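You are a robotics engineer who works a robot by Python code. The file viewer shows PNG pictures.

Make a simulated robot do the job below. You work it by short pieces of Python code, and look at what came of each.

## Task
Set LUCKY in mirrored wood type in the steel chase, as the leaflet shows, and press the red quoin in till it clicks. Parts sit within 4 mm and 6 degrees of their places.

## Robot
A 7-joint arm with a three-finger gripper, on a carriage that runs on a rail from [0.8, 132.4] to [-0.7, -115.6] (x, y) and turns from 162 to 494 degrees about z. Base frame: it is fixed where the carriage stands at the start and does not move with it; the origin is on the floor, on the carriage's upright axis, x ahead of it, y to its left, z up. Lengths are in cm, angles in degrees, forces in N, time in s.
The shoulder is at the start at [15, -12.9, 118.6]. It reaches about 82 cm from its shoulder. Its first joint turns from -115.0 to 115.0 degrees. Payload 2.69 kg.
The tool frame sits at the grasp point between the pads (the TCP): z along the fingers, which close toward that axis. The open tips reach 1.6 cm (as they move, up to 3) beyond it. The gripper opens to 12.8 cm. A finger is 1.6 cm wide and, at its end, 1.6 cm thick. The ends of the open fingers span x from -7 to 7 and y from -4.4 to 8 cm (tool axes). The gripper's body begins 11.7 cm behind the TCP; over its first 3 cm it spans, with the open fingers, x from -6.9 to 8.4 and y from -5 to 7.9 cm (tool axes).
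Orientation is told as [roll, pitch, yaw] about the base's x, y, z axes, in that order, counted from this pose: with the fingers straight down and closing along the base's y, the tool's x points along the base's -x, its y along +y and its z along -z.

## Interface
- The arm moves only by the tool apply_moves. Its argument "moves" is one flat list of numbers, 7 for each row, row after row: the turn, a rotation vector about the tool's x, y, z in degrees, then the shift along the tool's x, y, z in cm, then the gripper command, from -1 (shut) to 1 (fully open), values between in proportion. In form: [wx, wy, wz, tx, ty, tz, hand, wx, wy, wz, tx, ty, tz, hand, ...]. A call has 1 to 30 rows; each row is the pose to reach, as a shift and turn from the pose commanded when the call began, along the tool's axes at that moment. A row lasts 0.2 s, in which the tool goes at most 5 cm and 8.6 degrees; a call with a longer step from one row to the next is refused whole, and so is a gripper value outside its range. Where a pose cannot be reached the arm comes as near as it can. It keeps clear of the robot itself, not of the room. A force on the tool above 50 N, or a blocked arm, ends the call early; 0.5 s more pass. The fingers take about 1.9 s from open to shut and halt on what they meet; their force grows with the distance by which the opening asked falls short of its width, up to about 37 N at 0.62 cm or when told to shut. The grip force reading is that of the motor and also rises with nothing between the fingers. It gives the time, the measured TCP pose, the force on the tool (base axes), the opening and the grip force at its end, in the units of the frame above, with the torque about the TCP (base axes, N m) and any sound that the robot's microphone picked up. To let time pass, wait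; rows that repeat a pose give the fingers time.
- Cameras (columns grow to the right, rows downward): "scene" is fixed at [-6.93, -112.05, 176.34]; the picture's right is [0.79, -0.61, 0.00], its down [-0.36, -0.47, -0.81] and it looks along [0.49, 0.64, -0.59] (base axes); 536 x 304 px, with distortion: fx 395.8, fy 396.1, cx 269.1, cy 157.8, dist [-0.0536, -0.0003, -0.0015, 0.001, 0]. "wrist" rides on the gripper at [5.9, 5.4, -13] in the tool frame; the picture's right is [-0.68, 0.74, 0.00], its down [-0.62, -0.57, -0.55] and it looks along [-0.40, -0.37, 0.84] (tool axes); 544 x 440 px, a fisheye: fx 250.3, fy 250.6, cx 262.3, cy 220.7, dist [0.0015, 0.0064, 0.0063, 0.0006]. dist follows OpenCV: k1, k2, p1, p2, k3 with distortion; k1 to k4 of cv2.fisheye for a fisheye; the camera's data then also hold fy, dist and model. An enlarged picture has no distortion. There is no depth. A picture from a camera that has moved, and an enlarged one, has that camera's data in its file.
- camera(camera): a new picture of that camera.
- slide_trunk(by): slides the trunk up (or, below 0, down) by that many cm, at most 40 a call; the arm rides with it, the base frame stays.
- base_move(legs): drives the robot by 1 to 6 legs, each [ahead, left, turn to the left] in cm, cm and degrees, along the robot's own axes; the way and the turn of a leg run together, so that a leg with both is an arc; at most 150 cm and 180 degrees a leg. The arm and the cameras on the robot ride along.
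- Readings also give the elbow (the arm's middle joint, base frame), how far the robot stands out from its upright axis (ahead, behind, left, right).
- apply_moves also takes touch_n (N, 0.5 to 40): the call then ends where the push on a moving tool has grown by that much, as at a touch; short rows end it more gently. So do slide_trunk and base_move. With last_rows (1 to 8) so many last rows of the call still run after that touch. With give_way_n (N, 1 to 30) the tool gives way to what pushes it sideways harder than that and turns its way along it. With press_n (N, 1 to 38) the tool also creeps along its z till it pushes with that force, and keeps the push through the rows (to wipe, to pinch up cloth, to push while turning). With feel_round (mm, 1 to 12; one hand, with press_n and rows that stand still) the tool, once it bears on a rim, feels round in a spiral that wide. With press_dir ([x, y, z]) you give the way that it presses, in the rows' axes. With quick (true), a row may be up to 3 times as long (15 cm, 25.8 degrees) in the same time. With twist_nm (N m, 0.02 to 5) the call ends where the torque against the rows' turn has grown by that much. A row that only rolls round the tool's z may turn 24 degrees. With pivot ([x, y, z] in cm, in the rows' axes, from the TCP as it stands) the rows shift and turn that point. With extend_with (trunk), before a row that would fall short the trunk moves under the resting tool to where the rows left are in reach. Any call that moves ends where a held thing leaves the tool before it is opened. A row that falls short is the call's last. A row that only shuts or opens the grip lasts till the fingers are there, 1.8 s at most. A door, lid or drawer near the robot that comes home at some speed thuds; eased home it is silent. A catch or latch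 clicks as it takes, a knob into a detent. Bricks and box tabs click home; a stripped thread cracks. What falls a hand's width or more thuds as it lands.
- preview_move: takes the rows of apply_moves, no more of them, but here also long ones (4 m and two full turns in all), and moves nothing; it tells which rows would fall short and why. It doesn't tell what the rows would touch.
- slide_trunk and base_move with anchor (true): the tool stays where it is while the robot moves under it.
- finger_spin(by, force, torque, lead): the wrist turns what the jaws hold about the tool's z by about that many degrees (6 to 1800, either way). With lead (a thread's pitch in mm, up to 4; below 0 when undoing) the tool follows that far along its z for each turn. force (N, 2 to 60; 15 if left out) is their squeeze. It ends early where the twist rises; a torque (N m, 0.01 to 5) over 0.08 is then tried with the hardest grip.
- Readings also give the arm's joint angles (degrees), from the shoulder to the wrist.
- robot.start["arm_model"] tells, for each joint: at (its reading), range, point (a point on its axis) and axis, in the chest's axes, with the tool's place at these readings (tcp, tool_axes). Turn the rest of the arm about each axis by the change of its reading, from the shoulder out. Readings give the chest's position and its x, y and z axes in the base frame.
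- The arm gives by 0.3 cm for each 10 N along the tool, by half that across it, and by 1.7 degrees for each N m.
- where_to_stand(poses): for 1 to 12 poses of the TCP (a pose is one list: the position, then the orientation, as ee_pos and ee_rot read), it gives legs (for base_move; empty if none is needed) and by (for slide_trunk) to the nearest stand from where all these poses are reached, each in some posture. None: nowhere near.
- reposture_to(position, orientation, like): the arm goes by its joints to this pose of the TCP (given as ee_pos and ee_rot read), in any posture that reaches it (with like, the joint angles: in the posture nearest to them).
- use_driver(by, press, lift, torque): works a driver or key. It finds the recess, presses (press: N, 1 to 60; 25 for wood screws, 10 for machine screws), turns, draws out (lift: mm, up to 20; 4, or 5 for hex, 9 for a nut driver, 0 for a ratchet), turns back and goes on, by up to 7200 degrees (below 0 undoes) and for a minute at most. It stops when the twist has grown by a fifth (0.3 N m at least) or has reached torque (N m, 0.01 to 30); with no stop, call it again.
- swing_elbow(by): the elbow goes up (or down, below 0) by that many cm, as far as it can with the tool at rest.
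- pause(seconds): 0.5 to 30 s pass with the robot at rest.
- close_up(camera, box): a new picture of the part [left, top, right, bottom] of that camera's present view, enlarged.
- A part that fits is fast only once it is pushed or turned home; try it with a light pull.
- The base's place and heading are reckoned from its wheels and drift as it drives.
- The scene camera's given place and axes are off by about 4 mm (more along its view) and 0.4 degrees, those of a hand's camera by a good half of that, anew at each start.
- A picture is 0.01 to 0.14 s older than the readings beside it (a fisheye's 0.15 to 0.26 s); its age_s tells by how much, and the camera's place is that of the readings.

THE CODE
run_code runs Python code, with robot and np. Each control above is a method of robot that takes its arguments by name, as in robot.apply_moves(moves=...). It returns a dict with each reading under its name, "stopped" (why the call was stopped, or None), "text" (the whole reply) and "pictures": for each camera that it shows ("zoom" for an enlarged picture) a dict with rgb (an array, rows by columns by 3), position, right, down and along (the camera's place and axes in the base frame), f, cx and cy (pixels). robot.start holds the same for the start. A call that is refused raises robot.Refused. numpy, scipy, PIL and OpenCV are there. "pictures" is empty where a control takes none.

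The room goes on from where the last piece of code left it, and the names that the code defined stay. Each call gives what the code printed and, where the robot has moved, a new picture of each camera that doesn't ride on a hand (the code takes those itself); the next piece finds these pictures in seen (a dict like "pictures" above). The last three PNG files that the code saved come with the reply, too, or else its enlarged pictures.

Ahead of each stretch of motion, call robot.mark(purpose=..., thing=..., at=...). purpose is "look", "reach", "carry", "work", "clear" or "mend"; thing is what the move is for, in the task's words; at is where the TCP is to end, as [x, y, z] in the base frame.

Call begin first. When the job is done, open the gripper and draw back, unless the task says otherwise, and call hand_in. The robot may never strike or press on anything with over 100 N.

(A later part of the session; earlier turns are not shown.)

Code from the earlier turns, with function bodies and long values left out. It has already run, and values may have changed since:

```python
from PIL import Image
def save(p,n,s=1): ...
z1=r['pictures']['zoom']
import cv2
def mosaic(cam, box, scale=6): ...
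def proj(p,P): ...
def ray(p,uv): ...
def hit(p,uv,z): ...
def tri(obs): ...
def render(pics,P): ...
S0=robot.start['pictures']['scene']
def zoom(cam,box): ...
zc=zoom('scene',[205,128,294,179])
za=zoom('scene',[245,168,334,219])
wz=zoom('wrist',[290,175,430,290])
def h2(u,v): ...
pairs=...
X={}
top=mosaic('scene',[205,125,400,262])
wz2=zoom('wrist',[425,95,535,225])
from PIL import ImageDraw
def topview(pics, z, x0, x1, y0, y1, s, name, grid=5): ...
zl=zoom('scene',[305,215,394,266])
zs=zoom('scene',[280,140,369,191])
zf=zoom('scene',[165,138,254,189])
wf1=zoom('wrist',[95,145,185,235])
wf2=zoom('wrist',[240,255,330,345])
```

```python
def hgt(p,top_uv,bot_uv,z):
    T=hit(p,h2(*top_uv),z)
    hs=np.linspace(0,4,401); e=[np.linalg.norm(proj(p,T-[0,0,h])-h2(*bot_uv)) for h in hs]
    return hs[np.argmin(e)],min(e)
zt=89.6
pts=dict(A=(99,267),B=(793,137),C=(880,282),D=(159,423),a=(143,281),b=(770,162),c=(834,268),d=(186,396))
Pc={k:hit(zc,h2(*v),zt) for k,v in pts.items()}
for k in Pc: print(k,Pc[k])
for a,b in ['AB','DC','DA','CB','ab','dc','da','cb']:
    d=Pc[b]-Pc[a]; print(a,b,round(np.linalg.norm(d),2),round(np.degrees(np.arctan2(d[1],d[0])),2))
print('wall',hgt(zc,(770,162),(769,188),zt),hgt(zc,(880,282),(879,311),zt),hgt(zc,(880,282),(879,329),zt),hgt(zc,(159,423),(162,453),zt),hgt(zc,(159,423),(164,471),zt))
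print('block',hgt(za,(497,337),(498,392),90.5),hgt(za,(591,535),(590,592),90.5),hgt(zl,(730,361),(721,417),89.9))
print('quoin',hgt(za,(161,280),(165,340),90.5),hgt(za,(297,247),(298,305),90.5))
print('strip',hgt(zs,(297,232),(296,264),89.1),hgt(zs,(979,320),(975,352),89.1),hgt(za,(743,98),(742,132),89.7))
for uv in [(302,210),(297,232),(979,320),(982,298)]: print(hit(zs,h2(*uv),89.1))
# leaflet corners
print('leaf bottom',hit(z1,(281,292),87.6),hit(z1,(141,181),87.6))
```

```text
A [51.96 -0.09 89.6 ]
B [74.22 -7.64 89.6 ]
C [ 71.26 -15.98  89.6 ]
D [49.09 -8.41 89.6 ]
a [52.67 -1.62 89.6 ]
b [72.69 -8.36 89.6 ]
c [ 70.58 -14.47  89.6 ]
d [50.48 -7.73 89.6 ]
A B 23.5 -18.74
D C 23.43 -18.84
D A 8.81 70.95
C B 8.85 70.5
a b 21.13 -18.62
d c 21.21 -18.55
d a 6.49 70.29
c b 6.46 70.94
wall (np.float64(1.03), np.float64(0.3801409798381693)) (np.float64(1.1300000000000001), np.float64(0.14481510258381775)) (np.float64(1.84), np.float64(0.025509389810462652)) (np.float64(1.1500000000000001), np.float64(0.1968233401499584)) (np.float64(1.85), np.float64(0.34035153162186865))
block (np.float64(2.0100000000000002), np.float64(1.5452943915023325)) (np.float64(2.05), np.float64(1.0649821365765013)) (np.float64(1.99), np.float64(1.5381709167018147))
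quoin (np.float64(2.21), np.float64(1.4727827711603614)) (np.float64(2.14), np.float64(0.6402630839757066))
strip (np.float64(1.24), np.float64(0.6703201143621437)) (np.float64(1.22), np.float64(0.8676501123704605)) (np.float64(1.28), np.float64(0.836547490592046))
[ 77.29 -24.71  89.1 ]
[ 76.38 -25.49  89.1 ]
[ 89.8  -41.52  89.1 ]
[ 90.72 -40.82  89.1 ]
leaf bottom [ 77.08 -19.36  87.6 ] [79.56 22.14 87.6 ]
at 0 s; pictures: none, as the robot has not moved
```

```python
from scipy.spatial.transform import Rotation as Rot, Slerp
from scipy.optimize import least_squares
from scipy import ndimage as ndi
import copy,time
R0=np.diag([-1.,1,-1])
def Rz(a): return Rot.from_euler('z',a,degrees=True).as_matrix()
def Rv(v): return Rot.from_rotvec(np.radians(v)).as_matrix()
def Rrpy(e): return Rot.from_euler('xyz',e,degrees=True).as_matrix()@R0
def rpy(R): return Rot.from_matrix(R@R0.T).as_euler('xyz',degrees=True)
# parameters
PR=dict(sc=np.zeros(6),wm=np.zeros(6),zt=np.array([87.75]),hb=np.array([0.6]),
 blk=np.array([2.75,4.0,2.1]),stp=np.array([20.9,1.2,1.25]),quo=np.array([1.6,4.0,2.2]),chd=np.array([21.15,6.5,1.2,0.7,1.15]),brd=np.array([26.,32.]))
PRI=dict(sc=(np.zeros(6),np.array([.4,.4,.8,.4,.4,.4])),wm=(np.zeros(6),np.array([.2,.2,.3,.25,.25,.25])))
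OB={}  # name -> (kind, support)
def addobj(n,kind,sup,pose): OB[n]=(kind,sup); PR[n]=np.array(pose,float)
VIEWS={}  # name -> dict(cam,pics,objs,pos,R)
def campose(vn,p,PR):
    V=VIEWS[vn]; q=dict(p); C=np.stack([p['right'],p['down'],p['along']],1); o=np.array(p['position'],float)
    if V['cam']=='scene':
        d=PR['sc']; o=o+C@d[:3]; C=C@Rv(d[3:])
    else:
        d=PR['wm']; o=o+C@d[:3]; C=C@Rv(d[3:])
        e=PR['v_'+vn]; Q=Rv(e[3:]); o=V['pos']+e[:3]+Q@(o-V['pos']); C=Q@C
    q['position']=o;q['right'],q['down'],q['along']=C.T
    return q
def objpose(n,PR):
    kind,sup=OB[n]; p=PR[n]
    if sup=='free': return p[:3].copy(),Rz(p[3])@Rv([p[4],p[5],0])
    z=PR['zt'][0]+{'table':0,'board':PR['hb'][0],'chase':PR['chd'][3]}[sup]
    return np.array([p[0],p[1],z]),Rz(p[2])
def boxedges(a,b,z0,z1,inner=False):
    c=np.array([[-a,-b],[a,-b],[a,b],[-a,b]]); nn=np.array([[0,-1,0],[1,0,0],[0,1,0],[-1,0,0.]]); E=[]
    for i in range(4):
        j=(i+1)%4
        E.append([[*c[i],z1],[*c[j],z1]])
    for i in range(4):
        j=(i+1)%4
        E.append([[*c[i],z0],[*c[j],z0]])
    for i in range(4): E.append([[*c[i],z0],[*c[i],z1]])
    return E
def ledges(n,PR):
    kind=OB[n][0]
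    if kind=='chd':
        L,W,t,hp,hw=PR['chd']
        E=boxedges(L/2+t,W/2+t,0,hp+hw)+boxedges(L/2,W/2,hp,hp+hw)[:8]
    elif kind=='brd':
        E=boxedges(PR['brd'][0]/2,PR['brd'][1]/2,0,PR['hb'][0])[:4]
    else:
        d=PR[kind]; E=boxedges(d[0]/2,d[1]/2,0,d[2])
    return np.array(E,float)
def wedges(n,PR):
    o,R=objpose(n,PR); return ledges(n,PR)@R.T+o
def solids(n,PR):
    kind=OB[n][0]; o,R=objpose(n,PR)
    if kind=='chd':
        L,W,t,hp,hw=PR['chd']; H=hp+hw
        B=[([-L/2-t,-W/2-t,0],[L/2+t,W/2+t,hp]),([-L/2-t,W/2,0],[L/2+t,W/2+t,H]),([-L/2-t,-W/2-t,0],[L/2+t,-W/2,H]),([-L/2-t,-W/2,0],[-L/2,W/2,H]),([L/2,-W/2,0],[L/2+t,W/2,H])]
    elif kind=='brd': d=PR['brd']; B=[([-d[0]/2,-d[1]/2,0],[d[0]/2,d[1]/2,PR['hb'][0]])]
    else: d=PR[kind]; B=[([-d[0]/2,-d[1]/2,0],[d[0]/2,d[1]/2,d[2]])]
    return [(o,R,np.array(a)+0.012,np.array(b)-0.012) for a,b in B]
def occl(P,c,S):
    m=np.zeros(len(P),bool)
    for o,R,a,b in S:
        p=(P-o)@R; d=(c-o)@R-p; d=np.where(abs(d)<1e-9,1e-9,d)
        t1=(a-p)/d;t2=(b-p)/d; tn=np.minimum(t1,t2).max(1); tf=np.maximum(t1,t2).min(1)
        m|=(tn<tf)&(tf>0)&(tn<1)
    return m
def prep(p):
    if 'g' not in p:
        im=np.asarray(p['rgb']).astype(np.float32); p['g']=cv2.GaussianBlur(im,(0,0),0.7)
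        r,g,b=cv2.GaussianBlur(im,(0,0),1.5).transpose(2,0,1)
        p['fm']=ndi.binary_dilation(ndi.binary_opening((r<0.6*g)&(g>14),iterations=1),iterations=4)
def measure(vn,win=0.25,only=None,minpx=2.5):
    V=VIEWS[vn]; obs=[]
    S=sum([solids(n,PR) for n in V['objs']],[])
    for ip,p in enumerate(V['pics']):
        prep(p); q=campose(vn,p,PR); h,w=p['g'].shape[:2]
        for n in V['objs']:
            if only and n not in only: continue
            rows=[]
            for ie,(a,b) in enumerate(wedges(n,PR)):
                L=np.linalg.norm(b-a); k=int(np.clip(L/0.25,5,40)); t=np.linspace(0.14/L+0.04,1-0.14/L-0.04,k)
                P=a+t[:,None]*(b-a); dep=(P-q['position'])@q['along']
                uv=proj(q,P); ok=(dep>2)&(uv[:,0]>6)&(uv[:,0]<w-7)&(uv[:,1]>6)&(uv[:,1]<h-7)
                if not ok.any(): continue
                ok&=~occl(P,q['position'],S)
                for i in np.where(ok)[0]:
                    if p['fm'][int(uv[i,1]),int(uv[i,0])]: continue
                    d=proj(q,P[i]+0.05*(b-a)/L)-uv[i]; nd=np.linalg.norm(d)
                    ppc=q['f']/dep[i]
                    if nd<0.05*ppc*0.2: continue
                    d/=nd; nr=np.array([-d[1],d[0]]); W=max(win*ppc,minpx)
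                    s=np.arange(-W-1,W+1.01,0.5)
                    G=(uv[i]+s[None,:,None]*nr+np.array([-1.5,0,1.5])[:,None,None]*d).astype(np.float32)
                    pr=cv2.remap(p['g'],G[...,0],G[...,1],cv2.INTER_LINEAR,borderMode=cv2.BORDER_REPLICATE).mean(0)
                    gr=np.linalg.norm(pr[2:]-pr[:-2],axis=1); ss=s[1:-1]
                    pk=[j for j in range(1,len(gr)-1) if gr[j]>=gr[j-1] and gr[j]>gr[j+1] and gr[j]>max(5,0.22*gr.max())]
                    if not pk: continue
                    j=max(pk,key=lambda j:np.sqrt(gr[j])*np.exp(-(ss[j]/W)**2))
                    off=ss[j]+0.25*(gr[j-1]-gr[j+1])/(gr[j-1]-2*gr[j]+gr[j+1]-1e-9)
                    rows.append([ie,*(uv[i]+off*nr),ppc])
            if rows: obs.append((ip,n,np.array(rows)))
    if only: V['obs']=[o for o in V.get('obs',[]) if o[1] not in only]+obs
    else: V['obs']=obs
def resid(PR,vns,detail=False):
    out=[];EE={};det={}
    for vn in vns:
        V=VIEWS[vn]; Q={}
        for ip,n,rows in V['obs']:
            if n not in EE: EE[n]=wedges(n,PR)
            if ip not in Q: Q[ip]=campose(vn,V['pics'][ip],PR)
            q=Q[ip]; ie=rows[:,0].astype(int)
            C=np.stack([q['right'],q['down'],q['along']],1); E=(EE[n]-q['position'])@C
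            N=np.cross(E[:,0],E[:,1]); N/=np.hypot(N[:,0],N[:,1])[:,None]; N=N[ie]
            r=N[:,0]*(rows[:,1]-q['cx'])+N[:,1]*(rows[:,2]-q['cy'])+N[:,2]*q['f']
            sg=np.hypot(0.5,0.008*rows[:,3])*np.where(((ie>=4)&(ie<8))|(ie>=16),1.8,1)
            out.append(r/sg)
            if detail: det.setdefault((vn,n),[]).extend(r/rows[:,3])
    return det if detail else np.concatenate(out)
def solve(keys,vns,iters=8):
    sizes=[len(PR[k]) for k in keys]; x=np.concatenate([PR[k] for k in keys]); x0=x.copy()
    def un(x):
        P=dict(PR);i=0
        for k,s in zip(keys,sizes): P[k]=x[i:i+s].copy();i+=s
        return P
    def pri(x):
        P=un(x); return np.concatenate([(P[k]-PRI[k][0])/PRI[k][1] for k in keys if k in PRI]+[(x-x0)/5])
    J=None
    for it in range(iters):
        r=resid(un(x),vns); pr=pri(x)
        if it%4==0:
            J=np.stack([(resid(un(x+1e-4*e),vns)-r)/1e-4 for e in np.eye(len(x))],1); Jp=np.stack([(pri(x+1e-4*e)-pr)/1e-4 for e in np.eye(len(x))],1)
        c=max(1.2,1.5*np.median(abs(r))) if it else max(3,3*np.median(abs(r)))
        w=0.25/(1+(r/c)**2)
        H=J.T@(J*w[:,None])+Jp.T@Jp; x=x-np.linalg.solve(H,J.T@(w*r)+Jp.T@pr)
    PR.update(un(x)); sd=np.sqrt(np.diag(np.linalg.inv(H))); S=un(sd)
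    return {k:S[k] for k in keys},float(np.median(abs(resid(PR,vns))))
def overlay(vn,ip,name=None,s=2,pts=True):
    V=VIEWS[vn];p=V['pics'][ip];q=campose(vn,p,PR)
    im=Image.fromarray(np.asarray(p['rgb']).astype('uint8')); im=im.resize((int(im.width*s),int(im.height*s)),Image.LANCZOS); d=ImageDraw.Draw(im)
    S=sum([solids(n,PR) for n in V['objs']],[])
    for n in V['objs']:
        for a,b in wedges(n,PR):
            P=a+np.linspace(0,1,int(np.linalg.norm(b-a)*14))[:,None]*(b-a); P=P[~occl(P,q['position'],S)]; P=P[(P-q['position'])@q['along']>1]
            for u,v in (proj(q,P)+.5)*s-.5:
                if -5<u<5000 and -5<v<5000: d.point((round(u),round(v)),fill=(0,255,0))
    if pts:
        for i,n,rows in V.get('obs',[]):
            if i==ip:
                for u,v in (rows[:,1:3]+.5)*s-.5: d.ellipse([u-1,v-1,u+1,v+1],fill=(255,0,255))
    if name: im.save(name)
    return im
# initial poses from the scene camera's top view (z=89.9 plane), moved to real top height
def fromtop(u,v,z):
    P=np.array([100-v/15,10-u/15,89.9]); o=S0['position']; return (o+(P-o)*(z-o[2])/(89.9-o[2]))[:2]
addobj('chase','chd','table',[61.62,-8.04,-18.7])
addobj('board','brd','table',[*fromtop(834,539.5,88.35),0])
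addobj('sA','stp','board',[*fromtop(819.5,447.5,89.6),90])
addobj('sB','stp','table',[83.6,-33.05,-50.1])
def fromc(p,cs,z): return np.mean([hit(p,h2(*c),z)[:2] for c in cs],0)
for n,yaw,sup in [('Y',-103,'table'),('U',180,'board'),('T',-90,'board'),('V',-90,'board')]:
    addobj(n,'blk',sup,[*fromc(za,[pairs[n+str(i)][0] for i in (1,2,3,4)],89.85+(0.6 if sup=='board' else 0)),yaw])
addobj('Q','quo','board',[*fromc(za,[pairs['Q'+str(i)][0] for i in (1,2,3,4)],90.55),-106])
addobj('L','blk','board',[*fromc(zl,[(217,231),(287,285),(400,212),(331,158)],90.45),-90])
addobj('s2','blk','table',[*fromc(zl,[(643,294),(730,361),(839,286),(752,221)],89.85),-90])
addobj('C','blk','table',[*fromc(zs,[(74,255),(146,281),(212,215),(143,190)],89.85),108])
addobj('s1','blk','table',[*fromtop(852,782,89.85),52])
addobj('K','blk','free',[*(fromc(za,[(261,117),(331,138),(424,78),(354,59)],90.15)+[0,-0.55]),88.15,-78,3,-15])
ALL=list(OB)
zs1=zoom('scene',[240,195,329,246])
VIEWS['S0']=dict(cam='scene',pics=[zc,za,zl,zs,zs1,zoom('scene',[298,178,387,229])],objs=ALL)
for w_ in (0.35,0.2,0.12):
    measure('S0',w_); sd,m=solve(ALL+['blk','stp','quo','chd','brd'],['S0']); print(m)
for k in sd: print(k,PR[k],sd[k])
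overlay('S0',0,'o0.png');overlay('S0',1,'o1.png');overlay('S0',3,'o2.png');
```

```text
0.3652130033267096
0.3131580660844974
0.29654073120229985
chase [ 61.62  -8.   -18.96] [0.02 0.03 0.08]
board [ 65.36 -44.4    0.1 ] [0.01 0.01 0.04]
sA [ 70.42 -44.37  90.04] [0.01 0.02 0.06]
sB [ 83.62 -33.07 -50.2 ] [0.02 0.02 0.12]
Y [  48.35  -39.21 -102.73] [0.01 0.01 0.38]
U [ 58.09 -36.34 181.53] [0.01 0.01 0.38]
T [ 63.35 -38.31 -89.98] [0.01 0.01 0.32]
V [ 55.77 -44.39 -90.24] [0.01 0.01 0.32]
Q [  52.93  -30.88 -106.61] [0.03 0.04 0.68]
L [ 56.6  -59.22 -89.39] [0.01 0.01 0.52]
s2 [ 63.85 -66.82 -90.66] [0.02 0.01 0.42]
C [ 71.89 -23.32 107.41] [0.02 0.02 0.46]
s1 [ 47.93 -46.7   52.21] [0.01 0.01 0.42]
K [ 58.81 -29.4   89.86 -79.64  -3.35 -14.38] [0.36 0.44 0.45 0.52 0.51 0.44]
blk [2.72 3.99 2.03] [0.01 0.01 0.01]
stp [20.91  1.15  1.3 ] [0.02 0.01 0.02]
quo [1.51 3.98 2.14] [0.03 0.02 0.04]
chd [21.18  6.68  1.12  0.76  1.07] [0.02 0.03 0.01 0.04 0.03]
brd [26.23 32.09] [0.01 0.02]
at 0 s; pictures: o0.png, o1.png, o2.png
```

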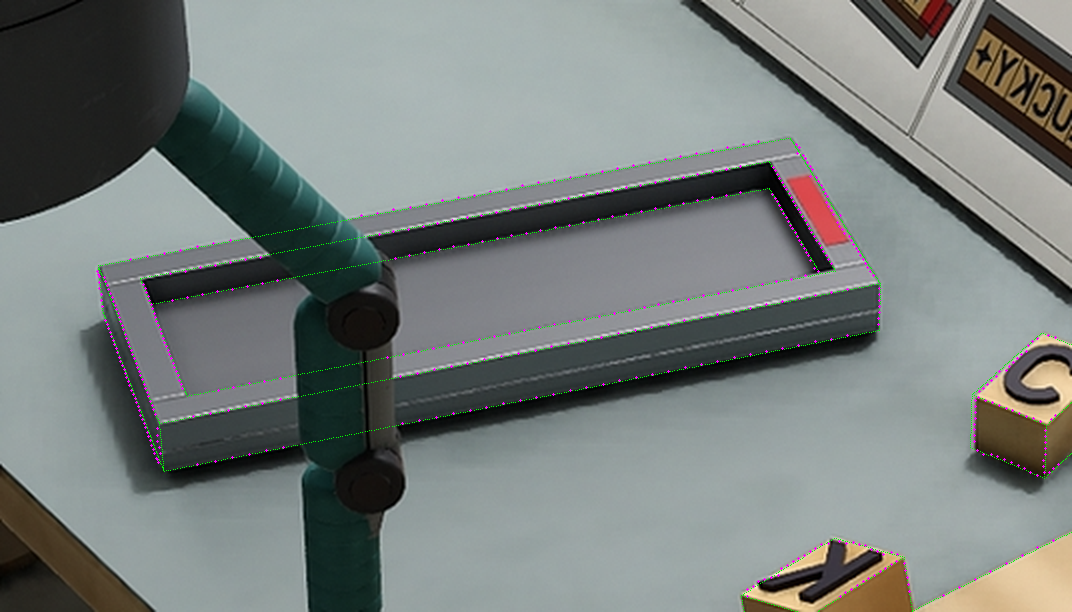

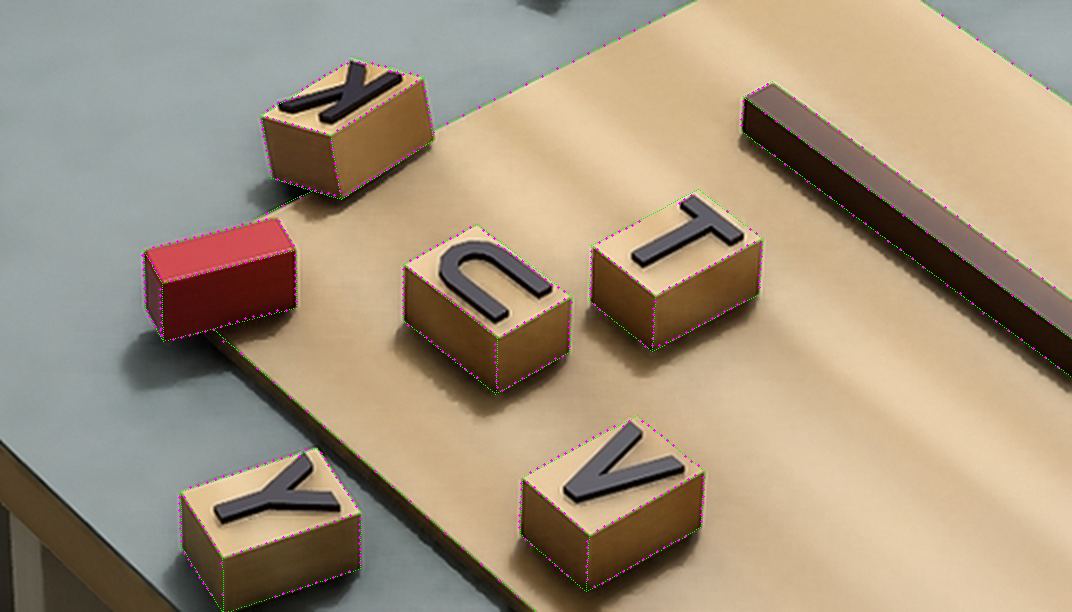

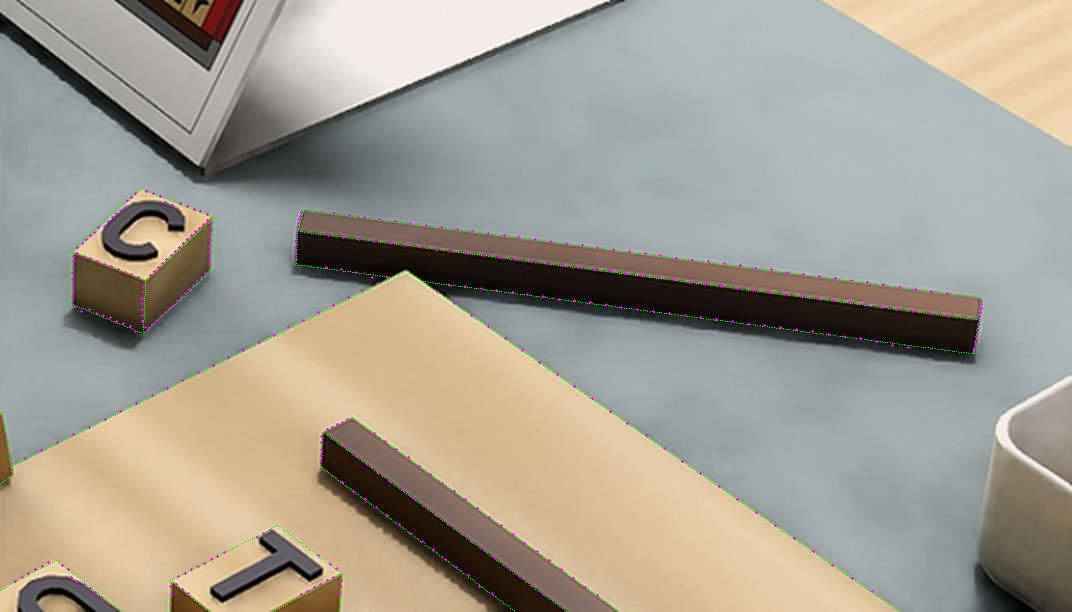

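```python
def addwrist(vn,pics,r,objs):
    VIEWS[vn]=dict(cam='wrist',pics=pics,objs=list(objs),pos=np.array(r['ee_pos'],float),R=Rrpy(r['ee_rot']))
    PR['v_'+vn]=np.zeros(6); PRI['v_'+vn]=(np.zeros(6),np.array([.04]*3+[.08]*3))
addwrist('W0',[wz,zoom('wrist',[455,105,505,160]),zoom('wrist',[460,160,505,220])],robot.start,ALL)
def f_(x):
    P=dict(PR);P['sc']=x[:6];P['wm']=x[6:]; o=[]
    qa=campose('S0',za,P);qb=campose('W0',wz,P)
    for k,(a,b) in pairs.items():
        n=np.cross(ray(qa,h2(*a)),ray(qb,h2(*b))); o.append((qa['position']-qb['position'])@n/np.linalg.norm(n)/0.06)
    return np.r_[o,x[:6]/PRI['sc'][1],x[6:]/PRI['wm'][1]]
s=least_squares(f_,np.zeros(12)); print(s.x)
PR['sc']=s.x[:6];PR['wm']=s.x[6:]
qa=campose('S0',za,PR);qb=campose('W0',wz,PR)
zz=np.mean([tri([(qa,h2(*a)),(qb,h2(*b))])[0][2] for k,(a,b) in pairs.items() if k[0]=='Y']); print(zz)
PR['zt'][0]=zz-2.03
PRI['K']=(np.array([60,-28,PR['zt'][0]+0.42,-79,-3,-14]),np.array([5,5,.1,5,5,5]))
solve(ALL+['blk','stp','quo','chd','brd'],['S0'])
GL=['blk','stp','quo','chd','brd','zt','hb','sc','wm']
for w_ in (0.3,0.15,0.1):
    measure('W0',w_); measure('S0',0.12); sd,m=solve(ALL+GL+['v_W0'],['S0','W0']); print(m)
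for k in sd: print(k,PR[k],sd[k])
overlay('W0',0,'o0.png');overlay('W0',1,'o1.png');
AM=robot.start['arm_model']; CH=np.array([0,0,120.6])
def fk(q,chest=CH):
    R=np.eye(3);t=np.zeros(3);pts=[]
    for a,p,d in zip(AM['axis'],AM['point'],np.array(q)-AM['at']):
        p=np.array(p);Q=Rv(np.array(a)*d); pts.append(R@p+t+chest); t=t+R@(p-Q@p);R=R@Q
    return R@AM['tcp']+t+chest,R@np.array(AM['tool_axes']).T,pts
RG=np.array(AM['range'])
def ik(p,R,q0,chest=CH):
    def f(q):
        a,B,_=fk(q,chest); return np.r_[a-p,np.degrees(Rot.from_matrix(B@R.T).as_rotvec())*.5,(q-q0)*0.003]
    s=least_squares(f,np.clip(q0,RG[:,0]+.1,RG[:,1]-.1),bounds=(RG[:,0],RG[:,1])); return s.x,np.linalg.norm(s.fun[:6])
for nm,p,ps in [('sA',[70,-44.5,91.5],-30),('sB',[83.5,-33,91],10),('ch',[61,-8,92],11),('U',[56,-36.5,92],-150),('C',[71,-22,92],137),('s1',[48,-46,92],82),('s2',[63,-68,92],-60)]:
    q=np.array(AM['at'])
    for t in np.linspace(0.1,1,10): q,e=ik(np.array(robot.start['ee_pos'])*(1-t)+t*np.array(p),Rz(ps*t)@R0,q)
    print(nm,q,round(e,2))
```

```text
[-0.2   0.2  -0.05 -0.08 -0.28  0.41  0.04  0.06 -0.01 -0.16  0.01 -0.15]
90.32669760802295
0.3607629953788377
0.3666241170091434
0.362336259968021
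chase [ 60.28  -8.75 -19.21] [0.29 0.3  0.19]
board [ 63.92 -44.71  -0.1 ] [0.26 0.25 0.19]
sA [ 68.92 -44.71  89.89] [0.28 0.26 0.19]
sB [ 81.92 -33.62 -50.57] [0.34 0.3  0.22]
Y [  47.13  -39.53 -102.5 ] [0.22 0.22 0.31]
U [ 56.78 -36.73 181.65] [0.24 0.24 0.34]
T [ 61.95 -38.71 -90.23] [0.26 0.25 0.32]
V [ 54.46 -44.68 -90.2 ] [0.23 0.23 0.31]
Q [  51.7   -31.29 -106.5 ] [0.24 0.24 0.39]
L [ 55.24 -59.38 -89.84] [0.24 0.25 0.52]
s2 [ 62.34 -66.93 -90.74] [0.26 0.27 0.44]
C [ 70.38 -23.9  107.77] [0.3  0.28 0.46]
s1 [ 46.7  -46.94  52.14] [0.22 0.22 0.33]
K [ 58.84 -28.12  88.69 -79.61  -3.13 -13.86] [0.26 0.26 0.1  0.45 0.4  0.42]
blk [2.71 3.94 2.03] [0.01 0.02 0.01]
stp [20.69  1.13  1.28] [0.1  0.01 0.01]
quo [1.52 3.91 2.14] [0.02 0.03 0.02]
chd [20.91  6.6   1.12  0.79  1.09] [0.11 0.03 0.01 0.02 0.01]
brd [25.86 31.77] [0.13 0.16]
zt [88.4] [0.1]
hb [0.57] [0.01]
sc [-0.62  0.08  0.17 -0.08 -0.04  0.24] [0.28 0.19 0.57 0.04 0.15 0.11]
wm [ 0.02  0.21 -0.08 -0.17  0.22 -0.31] [0.19 0.17 0.22 0.09 0.12 0.16]
v_W0 [ 0.01 -0.    0.01 -0.   -0.01  0.04] [0.04 0.04 0.04 0.08 0.08 0.08]
sA [ 34.82  -0.    84.53  15.52 -23.99  83.31 -28.79] 6.99
sB [ 23.07  -0.    85.53  15.53 -20.82  74.48 -53.88] 11.57
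ch [  7.9    0.54  48.1   97.22 -10.39  40.27 -29.82] 0.0
U [ 18.53  23.38  60.46  67.9  -16.23  60.4   91.87] 0.0
C [  32.74  -18.92   74.69   35.99  -23.63   79.51 -172.  ] 1.53
s1 [  51.61   -5.35   59.32   70.53  -15.68   58.61 -143.93] 0.0
s2 [ 50.03  -0.    85.1   15.52 -19.25  69.85  -9.28] 14.85
at 0 s; pictures: o0.png, o1.png
```

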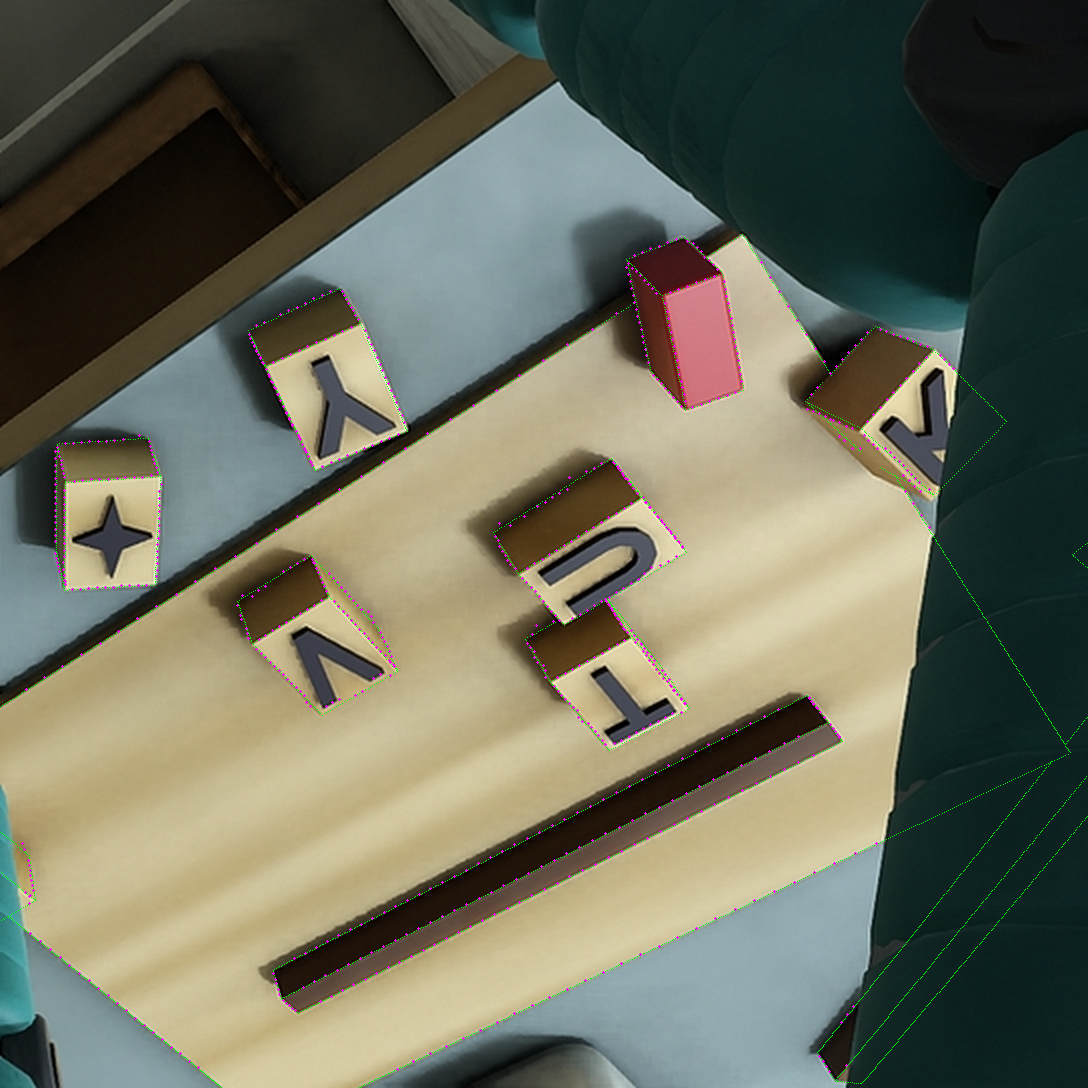

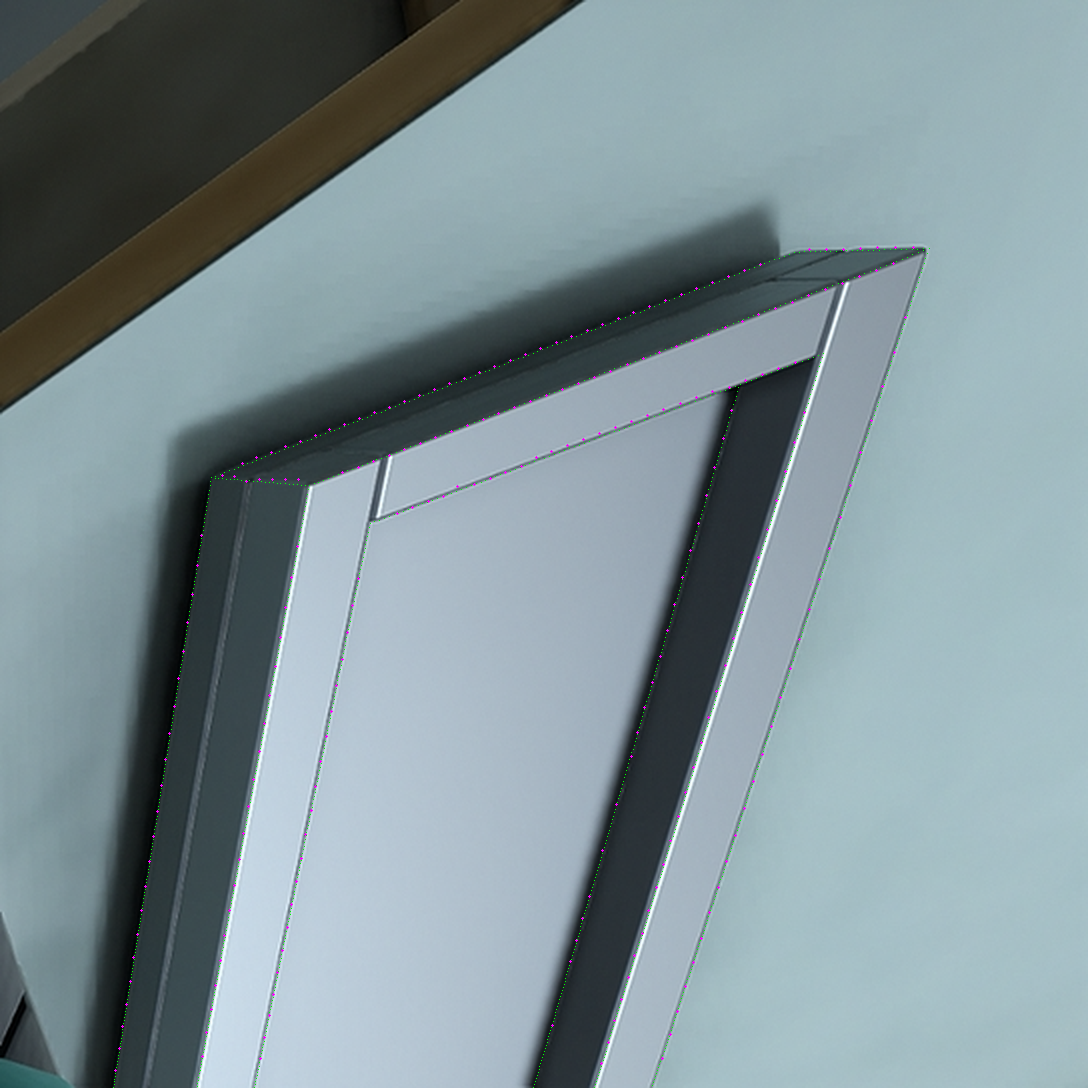

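```python
def dv(a): return np.array([np.cos(np.radians(a)),np.sin(np.radians(a)),0.])
EZ=np.array([0,0,1.])
def lean(dirdeg,ang): # tip points toward dirdeg
    return Rv(np.cross(-EZ,dv(dirdeg))*ang)
poses={}
poses['sA']=(np.r_[PR['sA'][:2],92.5],Rz(-30)@R0)
poses['sB']=(np.r_[PR['sB'][:2],92]-6*dv(-50.6)-0.7*dv(39.4),lean(39.4,5)@Rz(-50.6)@R0)
poses['sBh']=(poses['sB'][0]+[-0.5,-0.4,6],poses['sB'][1])
poses['s2']=(np.r_[PR['s2'][:2],93]+1.6*dv(-90),Rz(-60)@R0)
poses['s2h']=(poses['s2'][0]+[0,0,6],Rz(-60)@R0)
poses['Qp']=(np.r_[PR['chase'][:2],98]+11.2*dv(-19.2),Rz(11)@R0)
poses['C']=(np.r_[PR['C'][:2],93]+1.6*dv(108),Rz(138)@R0)
poses['U']=(np.r_[PR['U'][:2],93]+1.6*dv(181),Rz(-149)@R0)
poses['s1']=(np.r_[PR['s1'][:2],93]+1.6*dv(52),Rz(82)@R0)
print(robot.where_to_stand(poses=[[float(x) for x in np.r_[p,rpy(R)]] for p,R in poses.values()])['text'])
for by in (-28,-31,-34):
    print(by)
    for n,(p,R) in poses.items():
        q,e=ik(p,R,np.array([10,0,60,60,-15,55,-rpy(R)[2]-40.]),CH+[-0.19,by,0]); print('  ',n,q,round(e,2))
```

```text
legs: None
by: None
-28
   sA [ 13.     2.41  65.89  54.16 -19.46  70.48  -4.87] 0.0
   sB [  2.44  -0.01  83.78  15.73 -22.9   89.41  21.16] 1.24
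   sBh [  2.8   -0.01  77.29  15.78 -26.59  98.16  17.55] 1.08
   s2 [ 35.6    0.05  82.48  15.84 -29.19  96.31  -4.82] 0.96
   s2h [ 35.61   0.04  76.05  15.79 -32.88 104.53  -8.51] 1.23
   Qp [-10.85  -3.4   66.72  38.5  -26.2   89.05 -22.94] 0.01
   C [  -2.87   -2.82   62.69   60.07  -18.37   67.17 -150.67] 0.0
   U [  3.79   9.11  39.96 113.83  -7.73  30.37 128.37] 0.0
   s1 [  10.73   18.44   35.44  125.91   -5.44   21.58 -116.61] 0.0
-31
   sA [ 10.65   2.13  63.92  58.61 -18.46  67.45  -1.23] 0.0
   sB [ -0.01  -0.01  83.78  15.73 -23.03  89.31  23.69] 1.2
   sBh [  0.33  -0.02  77.28  15.79 -26.72  98.08  20.07] 1.02
   s2 [ 31.94   2.14  76.4   29.36 -25.92  88.35   0.02] 0.02
   s2h [ 33.08   0.66  73.68  20.79 -32.25 103.18  -5.96] 0.06
   Qp [-14.25  -2.18  71.48  28.05 -29.24  96.45 -23.8 ] 0.02
   C [  -4.95   -3.57   63.58   58.05  -18.82   68.54 -148.29] 0.0
   U [  1.26   7.86  39.42 115.21  -7.47  29.39 132.4 ] 0.0
   s1 [   7.7    17.85   34.39  128.93   -4.86   19.31 -112.42] 0.0
-34
   sA [  8.39   1.65  62.46  61.93 -17.74  65.19   2.23] 0.0
   sB [ -2.47  -0.02  83.79  15.72 -23.1   89.05  26.28] 1.24
   sBh [ -2.15  -0.02  77.29  15.78 -26.79  97.83  22.67] 1.05
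   s2 [ 27.68   4.9   68.54  46.91 -21.4   76.14   6.04] 0.0
   s2h [ 28.46   3.88  63.24  43.62 -25.37  86.94   2.31] 0.01
   Qp [-18.24  -0.13  76.88  16.17 -32.82 104.42 -25.45] 0.42
   C [  -7.09   -4.19   64.91   55.05  -19.49   70.58 -146.2 ] 0.0
   U [ -1.2    6.44  39.1  116.05  -7.31  28.79 136.44] 0.0
   s1 [   4.56   17.14   33.53  131.43   -4.36   17.39 -108.09] 0.0
at 0 s; pictures: scene
```

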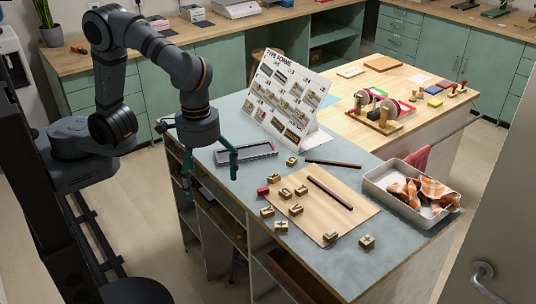

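```python
ST={}
def upd(r,show=True):
    ST['r']=r; ST['p']=np.array(r['ee_pos'],float); ST['R']=Rrpy(r['ee_rot'])
    if show:
        print({k:r[k] for k in ('time_s','ee_pos','ee_rot','ft_force','moment','opening','gripper_force','joint angles','stopped') if k in r})
        ex=[l for l in r['text'].split('\n') if l.split(':')[0] not in ('time_s','ee_pos','ee_rot','ft_force','moment','opening','gripper_force','joint angles','elbow','trunk travel left (down, up)','robot x, y, heading','stands out','chest axes')]
        print('   ',ex)
    return r
def G(o): return float(np.clip(2*o/12.8-1,-1,1))
def row(p,R,o): return [*np.degrees(Rot.from_matrix(ST['R'].T@R).as_rotvec()),*(ST['R'].T@(np.array(p)-ST['p'])),G(o)]
def plan(wps,v=4.0,w=7.5,blend=2.5,acc=0.3):
    # wps: (pos,R,opening); smooth path through them, eased at both ends
    P=[ST['p']]+[np.array(x[0],float) for x in wps]; Rs=[ST['R']]+[x[1] for x in wps]; O=[ST['o']]+[x[2] for x in wps]
    E=np.array([rpy(R) for R in Rs]); E[:,2]=np.degrees(np.unwrap(np.radians(E[:,2])))
    Xs=np.c_[np.array(P),E,O]
    seg=np.maximum(np.linalg.norm(np.diff(Xs[:,:3],axis=0),axis=1),np.linalg.norm(np.diff(E,axis=0),axis=1)*v/w)+1e-3
    s=np.r_[0,np.cumsum(seg)]; n=600; ss=np.linspace(0,s[-1],n); D=np.stack([np.interp(ss,s,Xs[:,i]) for i in range(7)],1)
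    k=int(min(blend,seg[0]*.9,seg[-1]*.9)/s[-1]*n)
    if len(wps)>1 and k>0:
        Dp=np.r_[2*D[0]-D[k:0:-1],D,2*D[-1]-D[-2:-k-2:-1]]; D=np.stack([np.convolve(Dp[:,i],np.ones(2*k+1)/(2*k+1),'valid') for i in range(7)],1)
    c=np.r_[0,np.cumsum(np.maximum(np.linalg.norm(np.diff(D[:,:3],axis=0),axis=1)/v,np.linalg.norm(np.diff(D[:,3:6],axis=0),axis=1)/w)+1e-9)]
    N=1
    while True:
        sp=np.minimum(1,acc*np.minimum(np.arange(1,N+1),np.arange(N,0,-1)))
        if sp.sum()>=c[-1]: break
        N+=1
    t=np.cumsum(sp)/sp.sum()*c[-1]; Y=np.stack([np.interp(t,c,D[:,i]) for i in range(7)],1)
    return [row(y[:3],Rrpy(y[3:6]),y[6]) for y in Y]
def run(rows,show=True,**kw):
    r=robot.apply_moves(moves=[float(x) for x in np.ravel(rows)],**kw); ST['o']=(rows[-1][6]+1)*6.4; return upd(r,show)
def go(wps,v=4.0,w=7.5,blend=2.5,check=True,**kw):
    rows=plan(wps,v,w,blend); assert len(rows)<=30,len(rows)
    return run(rows,**kw)
def prev(wps): 
    rows=plan(wps); print(len(rows),robot.preview_move(moves=[float(x) for x in np.ravel(rows)])['text'])
ST['o']=12.8
gA=np.r_[PR['sA'][:2],92.7]+0.46*dv(180)
robot.mark(purpose='reach',thing='first wooden strip',at=[float(x) for x in gA])
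r=upd(robot.base_move(legs=[[-0.18,-30,0]])); print(r['text'])
hov=[(gA+[0,0,5],Rz(-30)@R0,4.0)]
prev(hov)
```

```text
{'time_s': 2.6, 'ee_pos': [26.64, -69.91, 113.86], 'ee_rot': [-0.1, 0.0, -0.4], 'ft_force': [-0.2, 0.9, 0.0], 'moment': [0.01, 0.04, -0.02], 'opening': 12.79, 'gripper_force': 0.2, 'joint angles': [55.2, 11.1, 8.0, 107.0, -21.6, 76.7, -87.8], 'stopped': None}
    ['chest position: [-0.06, -29.43, 120.74]']
time_s: 2.6
ee_pos: [26.64, -69.91, 113.86]
ee_rot: [-0.1, 0.0, -0.4]
ft_force: [-0.2, 0.9, 0.0]
moment: [0.01, 0.04, -0.02]
opening: 12.79
gripper_force: 0.2
joint angles: [55.2, 11.1, 8.0, 107.0, -21.6, 76.7, -87.8]
elbow: [17.58, -49.17, 148.46]
trunk travel left (down, up): [-82.3, 16.7]
robot x, y, heading: [-0.4, -29.17, -0.7]
stands out: [35.1, 21.9, 182.7, 107.3]
chest position: [-0.06, -29.43, 120.74]
chest axes: [[1.0, -0.0071, 0.0], [0.0071, 1.0, -0.0004], [0.0, 0.0004, 1.0]]
16 every row is in reach
at 3 s; pictures: scene
```

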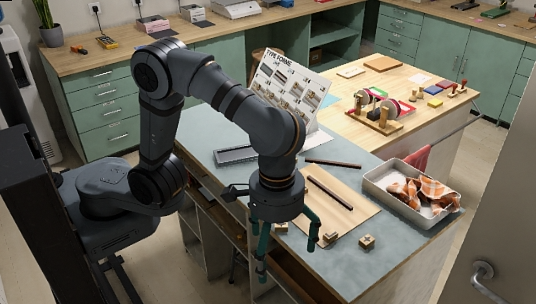

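```python
def wzoom(w,P,rad,minbox=92):
    P=np.array(P,float); d=np.linalg.norm(P-w['position']); uv=proj(w,P)
    if not(8<uv[0]<536 and 8<uv[1]<432): return None
    off=np.hypot(uv[0]-w['cx'],uv[1]-w['cy'])
    h=max(250*np.arctan(rad/d),minbox/2 if off<150 else 28); h=min(h,max(26,(290-off)*0.5))
    return zoom('wrist',[max(uv[0]-h,0),max(uv[1]-h,0),min(uv[0]+h,544),min(uv[1]+h,440)])
def ctr(n):
    o,R=objpose(n,PR); k=OB[n][0]; return o+R@[0,0,{'chd':1.5,'brd':.5}.get(k) or PR[k][2]*0.6]
def look(vn,targets,objs=None):
    r=upd(robot.camera(camera='wrist'),False); w=r['pictures']['wrist']; ST['w']=w
    pics=[wzoom(w,P,rad) for P,rad in targets]; pics=[p for p in pics if p is not None]
    addwrist(vn,pics,r,objs or ALL); VIEWS[vn]['full']=w; return len(pics)
def sheet(vn,name,idx=None,s=1,cols=3):
    ims=[overlay(vn,i,s=s,pts=s>1) for i in (idx if idx is not None else range(len(VIEWS[vn]['pics'])))]
    W=max(i.width for i in ims);H=max(i.height for i in ims); cols=min(cols,len(ims))
    S=Image.new('RGB',(W*cols,H*((len(ims)+cols-1)//cols)))
    for k,i in enumerate(ims): S.paste(i,(W*(k%cols),H*(k//cols)))
    S.save(name)
print(look('W1',[(ctr('s2'),6),(ctr('L'),6),(ctr('s1'),7),(ctr('U'),7),(ctr('sA')-[0,7,0],6)]))
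go(hov)
print(look('W2',[(ctr('sA'),3.5),(ctr('sA')+[0,8,0],4),(ctr('sA')-[0,8,0],4),(ctr('T'),3.5),(ctr('V'),3.5),(ctr('U'),3.5),(ctr('L'),4),(ctr('s2'),4),(ctr('sB')+7*dv(-50),4),(ctr('sB')-7*dv(-50),4)]))
save(ST['w'],'w.png',2); sheet('W1','o0.png'); sheet('W2','o1.png')
```

```text
Traceback (most recent call last):
  File "code12", line 20, in <module>
    print(look('W1',[(ctr('s2'),6),(ctr('L'),6),(ctr('s1'),7),(ctr('U'),7),(ctr('sA')-[0,7,0],6)]))
          ~~~~^^^^^^^^^^^^^^^^^^^^^^^^^^^^^^^^^^^^^^^^^^^^^^^^^^^^^^^^^^^^^^^^^^^^^^^^^^^^^^^^^^^^
  File "code12", line 11, in look
    r=upd(robot.camera(camera='wrist'),False); w=r['pictures']['wrist']; ST['w']=w
  File "code11", line 4, in upd
    ST['r']=r; ST['p']=np.array(r['ee_pos'],float); ST['R']=Rrpy(r['ee_rot'])
                                ~^^^^^^^^^^
KeyError: 'ee_pos'
at 3 s; pictures: none, as the robot has not moved
```

```python
def look(vn,targets,objs=None):
    w=robot.camera(camera='wrist')['pictures']['wrist']; ST['w']=w
    pics=[wzoom(w,P,rad) for P,rad in targets]; pics=[p for p in pics if p is not None]
    addwrist(vn,pics,ST['r'],objs or ALL); VIEWS[vn]['full']=w; return len(pics)
print(look('W1',[(ctr('s2'),6),(ctr('L'),6),(ctr('s1'),7),(ctr('U'),7),(ctr('sA')-[0,7,0],6)]))
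go(hov)
print(look('W2',[(ctr('sA'),3.5),(ctr('sA')+[0,8,0],4),(ctr('sA')-[0,8,0],4),(ctr('T'),3.5),(ctr('V'),3.5),(ctr('U'),3.5),(ctr('L'),4),(ctr('s2'),4),(ctr('sB')+7*dv(-50),4),(ctr('sB')-7*dv(-50),4)]))
save(ST['w'],'w.png',2); sheet('W1','o0.png'); sheet('W2','o1.png')
for vn in ('W0','W1','W2'):
    V=VIEWS[vn];p=V['pics'][0]; print(V['R'].T@(p['position']-V['pos']),np.round(V['R'].T@p['along'],4).tolist(),np.round(V['R'].T@p['right'],4).tolist())
```

```text
Traceback (most recent call last):
  File "code13", line 6, in <module>
    print(look('W1',[(ctr('s2'),6),(ctr('L'),6),(ctr('s1'),7),(ctr('U'),7),(ctr('sA')-[0,7,0],6)]))
          ~~~~^^^^^^^^^^^^^^^^^^^^^^^^^^^^^^^^^^^^^^^^^^^^^^^^^^^^^^^^^^^^^^^^^^^^^^^^^^^^^^^^^^^^
  File "code13", line 5, in look
    addwrist(vn,pics,ST['r'],objs or ALL); VIEWS[vn]['full']=w; return len(pics)
    ~~~~~~~~^^^^^^^^^^^^^^^^^^^^^^^^^^^^^
  File "code9", line 3, in addwrist
    VIEWS[vn]=dict(cam='wrist',pics=pics,objs=list(objs),pos=np.array(r['ee_pos'],float),R=Rrpy(r['ee_rot']))
                                                                      ~^^^^^^^^^^
KeyError: 'ee_pos'
at 3 s; pictures: 045_zoom.png, 046_zoom.png, 047_zoom.png
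```

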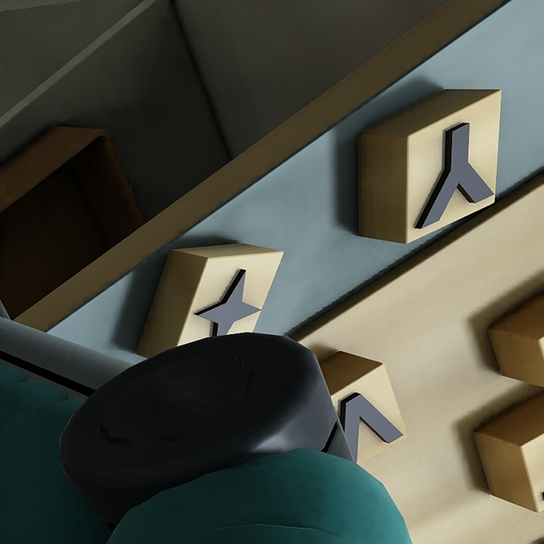

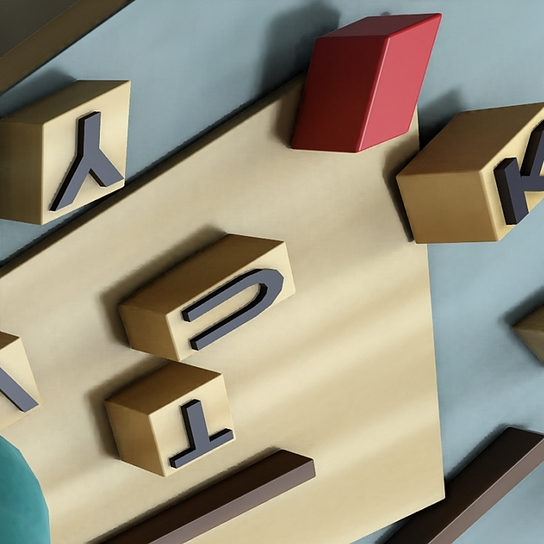

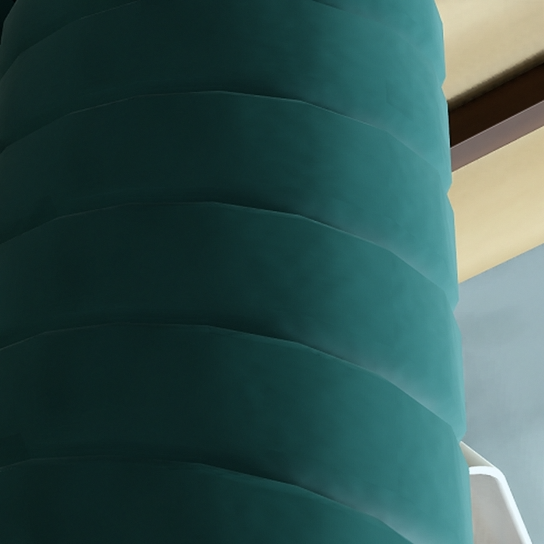

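```python
upd(r)
print(look('W1',[(ctr('s2'),6),(ctr('L'),6),(ctr('s1'),7),(ctr('U'),7)]))
go(hov)
print(look('W2',[(ctr('sA'),3.5),(ctr('sA')+[0,8,0],4),(ctr('sA')-[0,8,0],4),(ctr('T'),3.5),(ctr('V'),3.5),(ctr('U'),3.5),(ctr('L'),4),(ctr('s2'),4),(ctr('sB')+7*dv(-50),4),(ctr('sB')-7*dv(-50),4)]))
save(ST['w'],'w.png',2); sheet('W1','o0.png'); sheet('W2','o1.png')
for vn in ('W0','W1','W2'):
    V=VIEWS[vn];p=V['pics'][0]; print(V['R'].T@(p['position']-V['pos']),np.round(V['R'].T@p['along'],4).tolist(),np.round(V['R'].T@p['right'],4).tolist())
```

```text
{'time_s': 2.6, 'ee_pos': [26.64, -69.91, 113.86], 'ee_rot': [-0.1, 0.0, -0.4], 'ft_force': [-0.2, 0.9, 0.0], 'moment': [0.01, 0.04, -0.02], 'opening': 12.79, 'gripper_force': 0.2, 'joint angles': [55.2, 11.1, 8.0, 107.0, -21.6, 76.7, -87.8], 'stopped': None}
    ['chest position: [-0.06, -29.43, 120.74]']
4
{'time_s': 6.2, 'ee_pos': [68.48, -44.55, 97.63], 'ee_rot': [0.0, 0.2, -29.9], 'ft_force': [-0.9, 0.0, 0.0], 'moment': [0.0, 0.0, -0.02], 'opening': 3.95, 'gripper_force': 0.0, 'joint angles': [11.7, 2.2, 58.3, 57.7, -21.2, 75.6, -5.6], 'stopped': None}
    ["joints allow a turn about the tool's z of: [190.0, -170.0]", 'chest position: [-0.07, -29.33, 120.51]']
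10
[  6.09   5.46 -12.93] [-0.4041, -0.3708, 0.8362] [-0.675, 0.7378, 0.0009]
[  6.05   5.43 -12.9 ] [-0.4035, -0.3703, 0.8366] [-0.6764, 0.7365, -0.0003]
[  6.07   5.21 -13.04] [-0.4056, -0.3692, 0.8362] [-0.6753, 0.7375, -0.0019]
at 6 s; pictures: scene, w.png, o0.png
```

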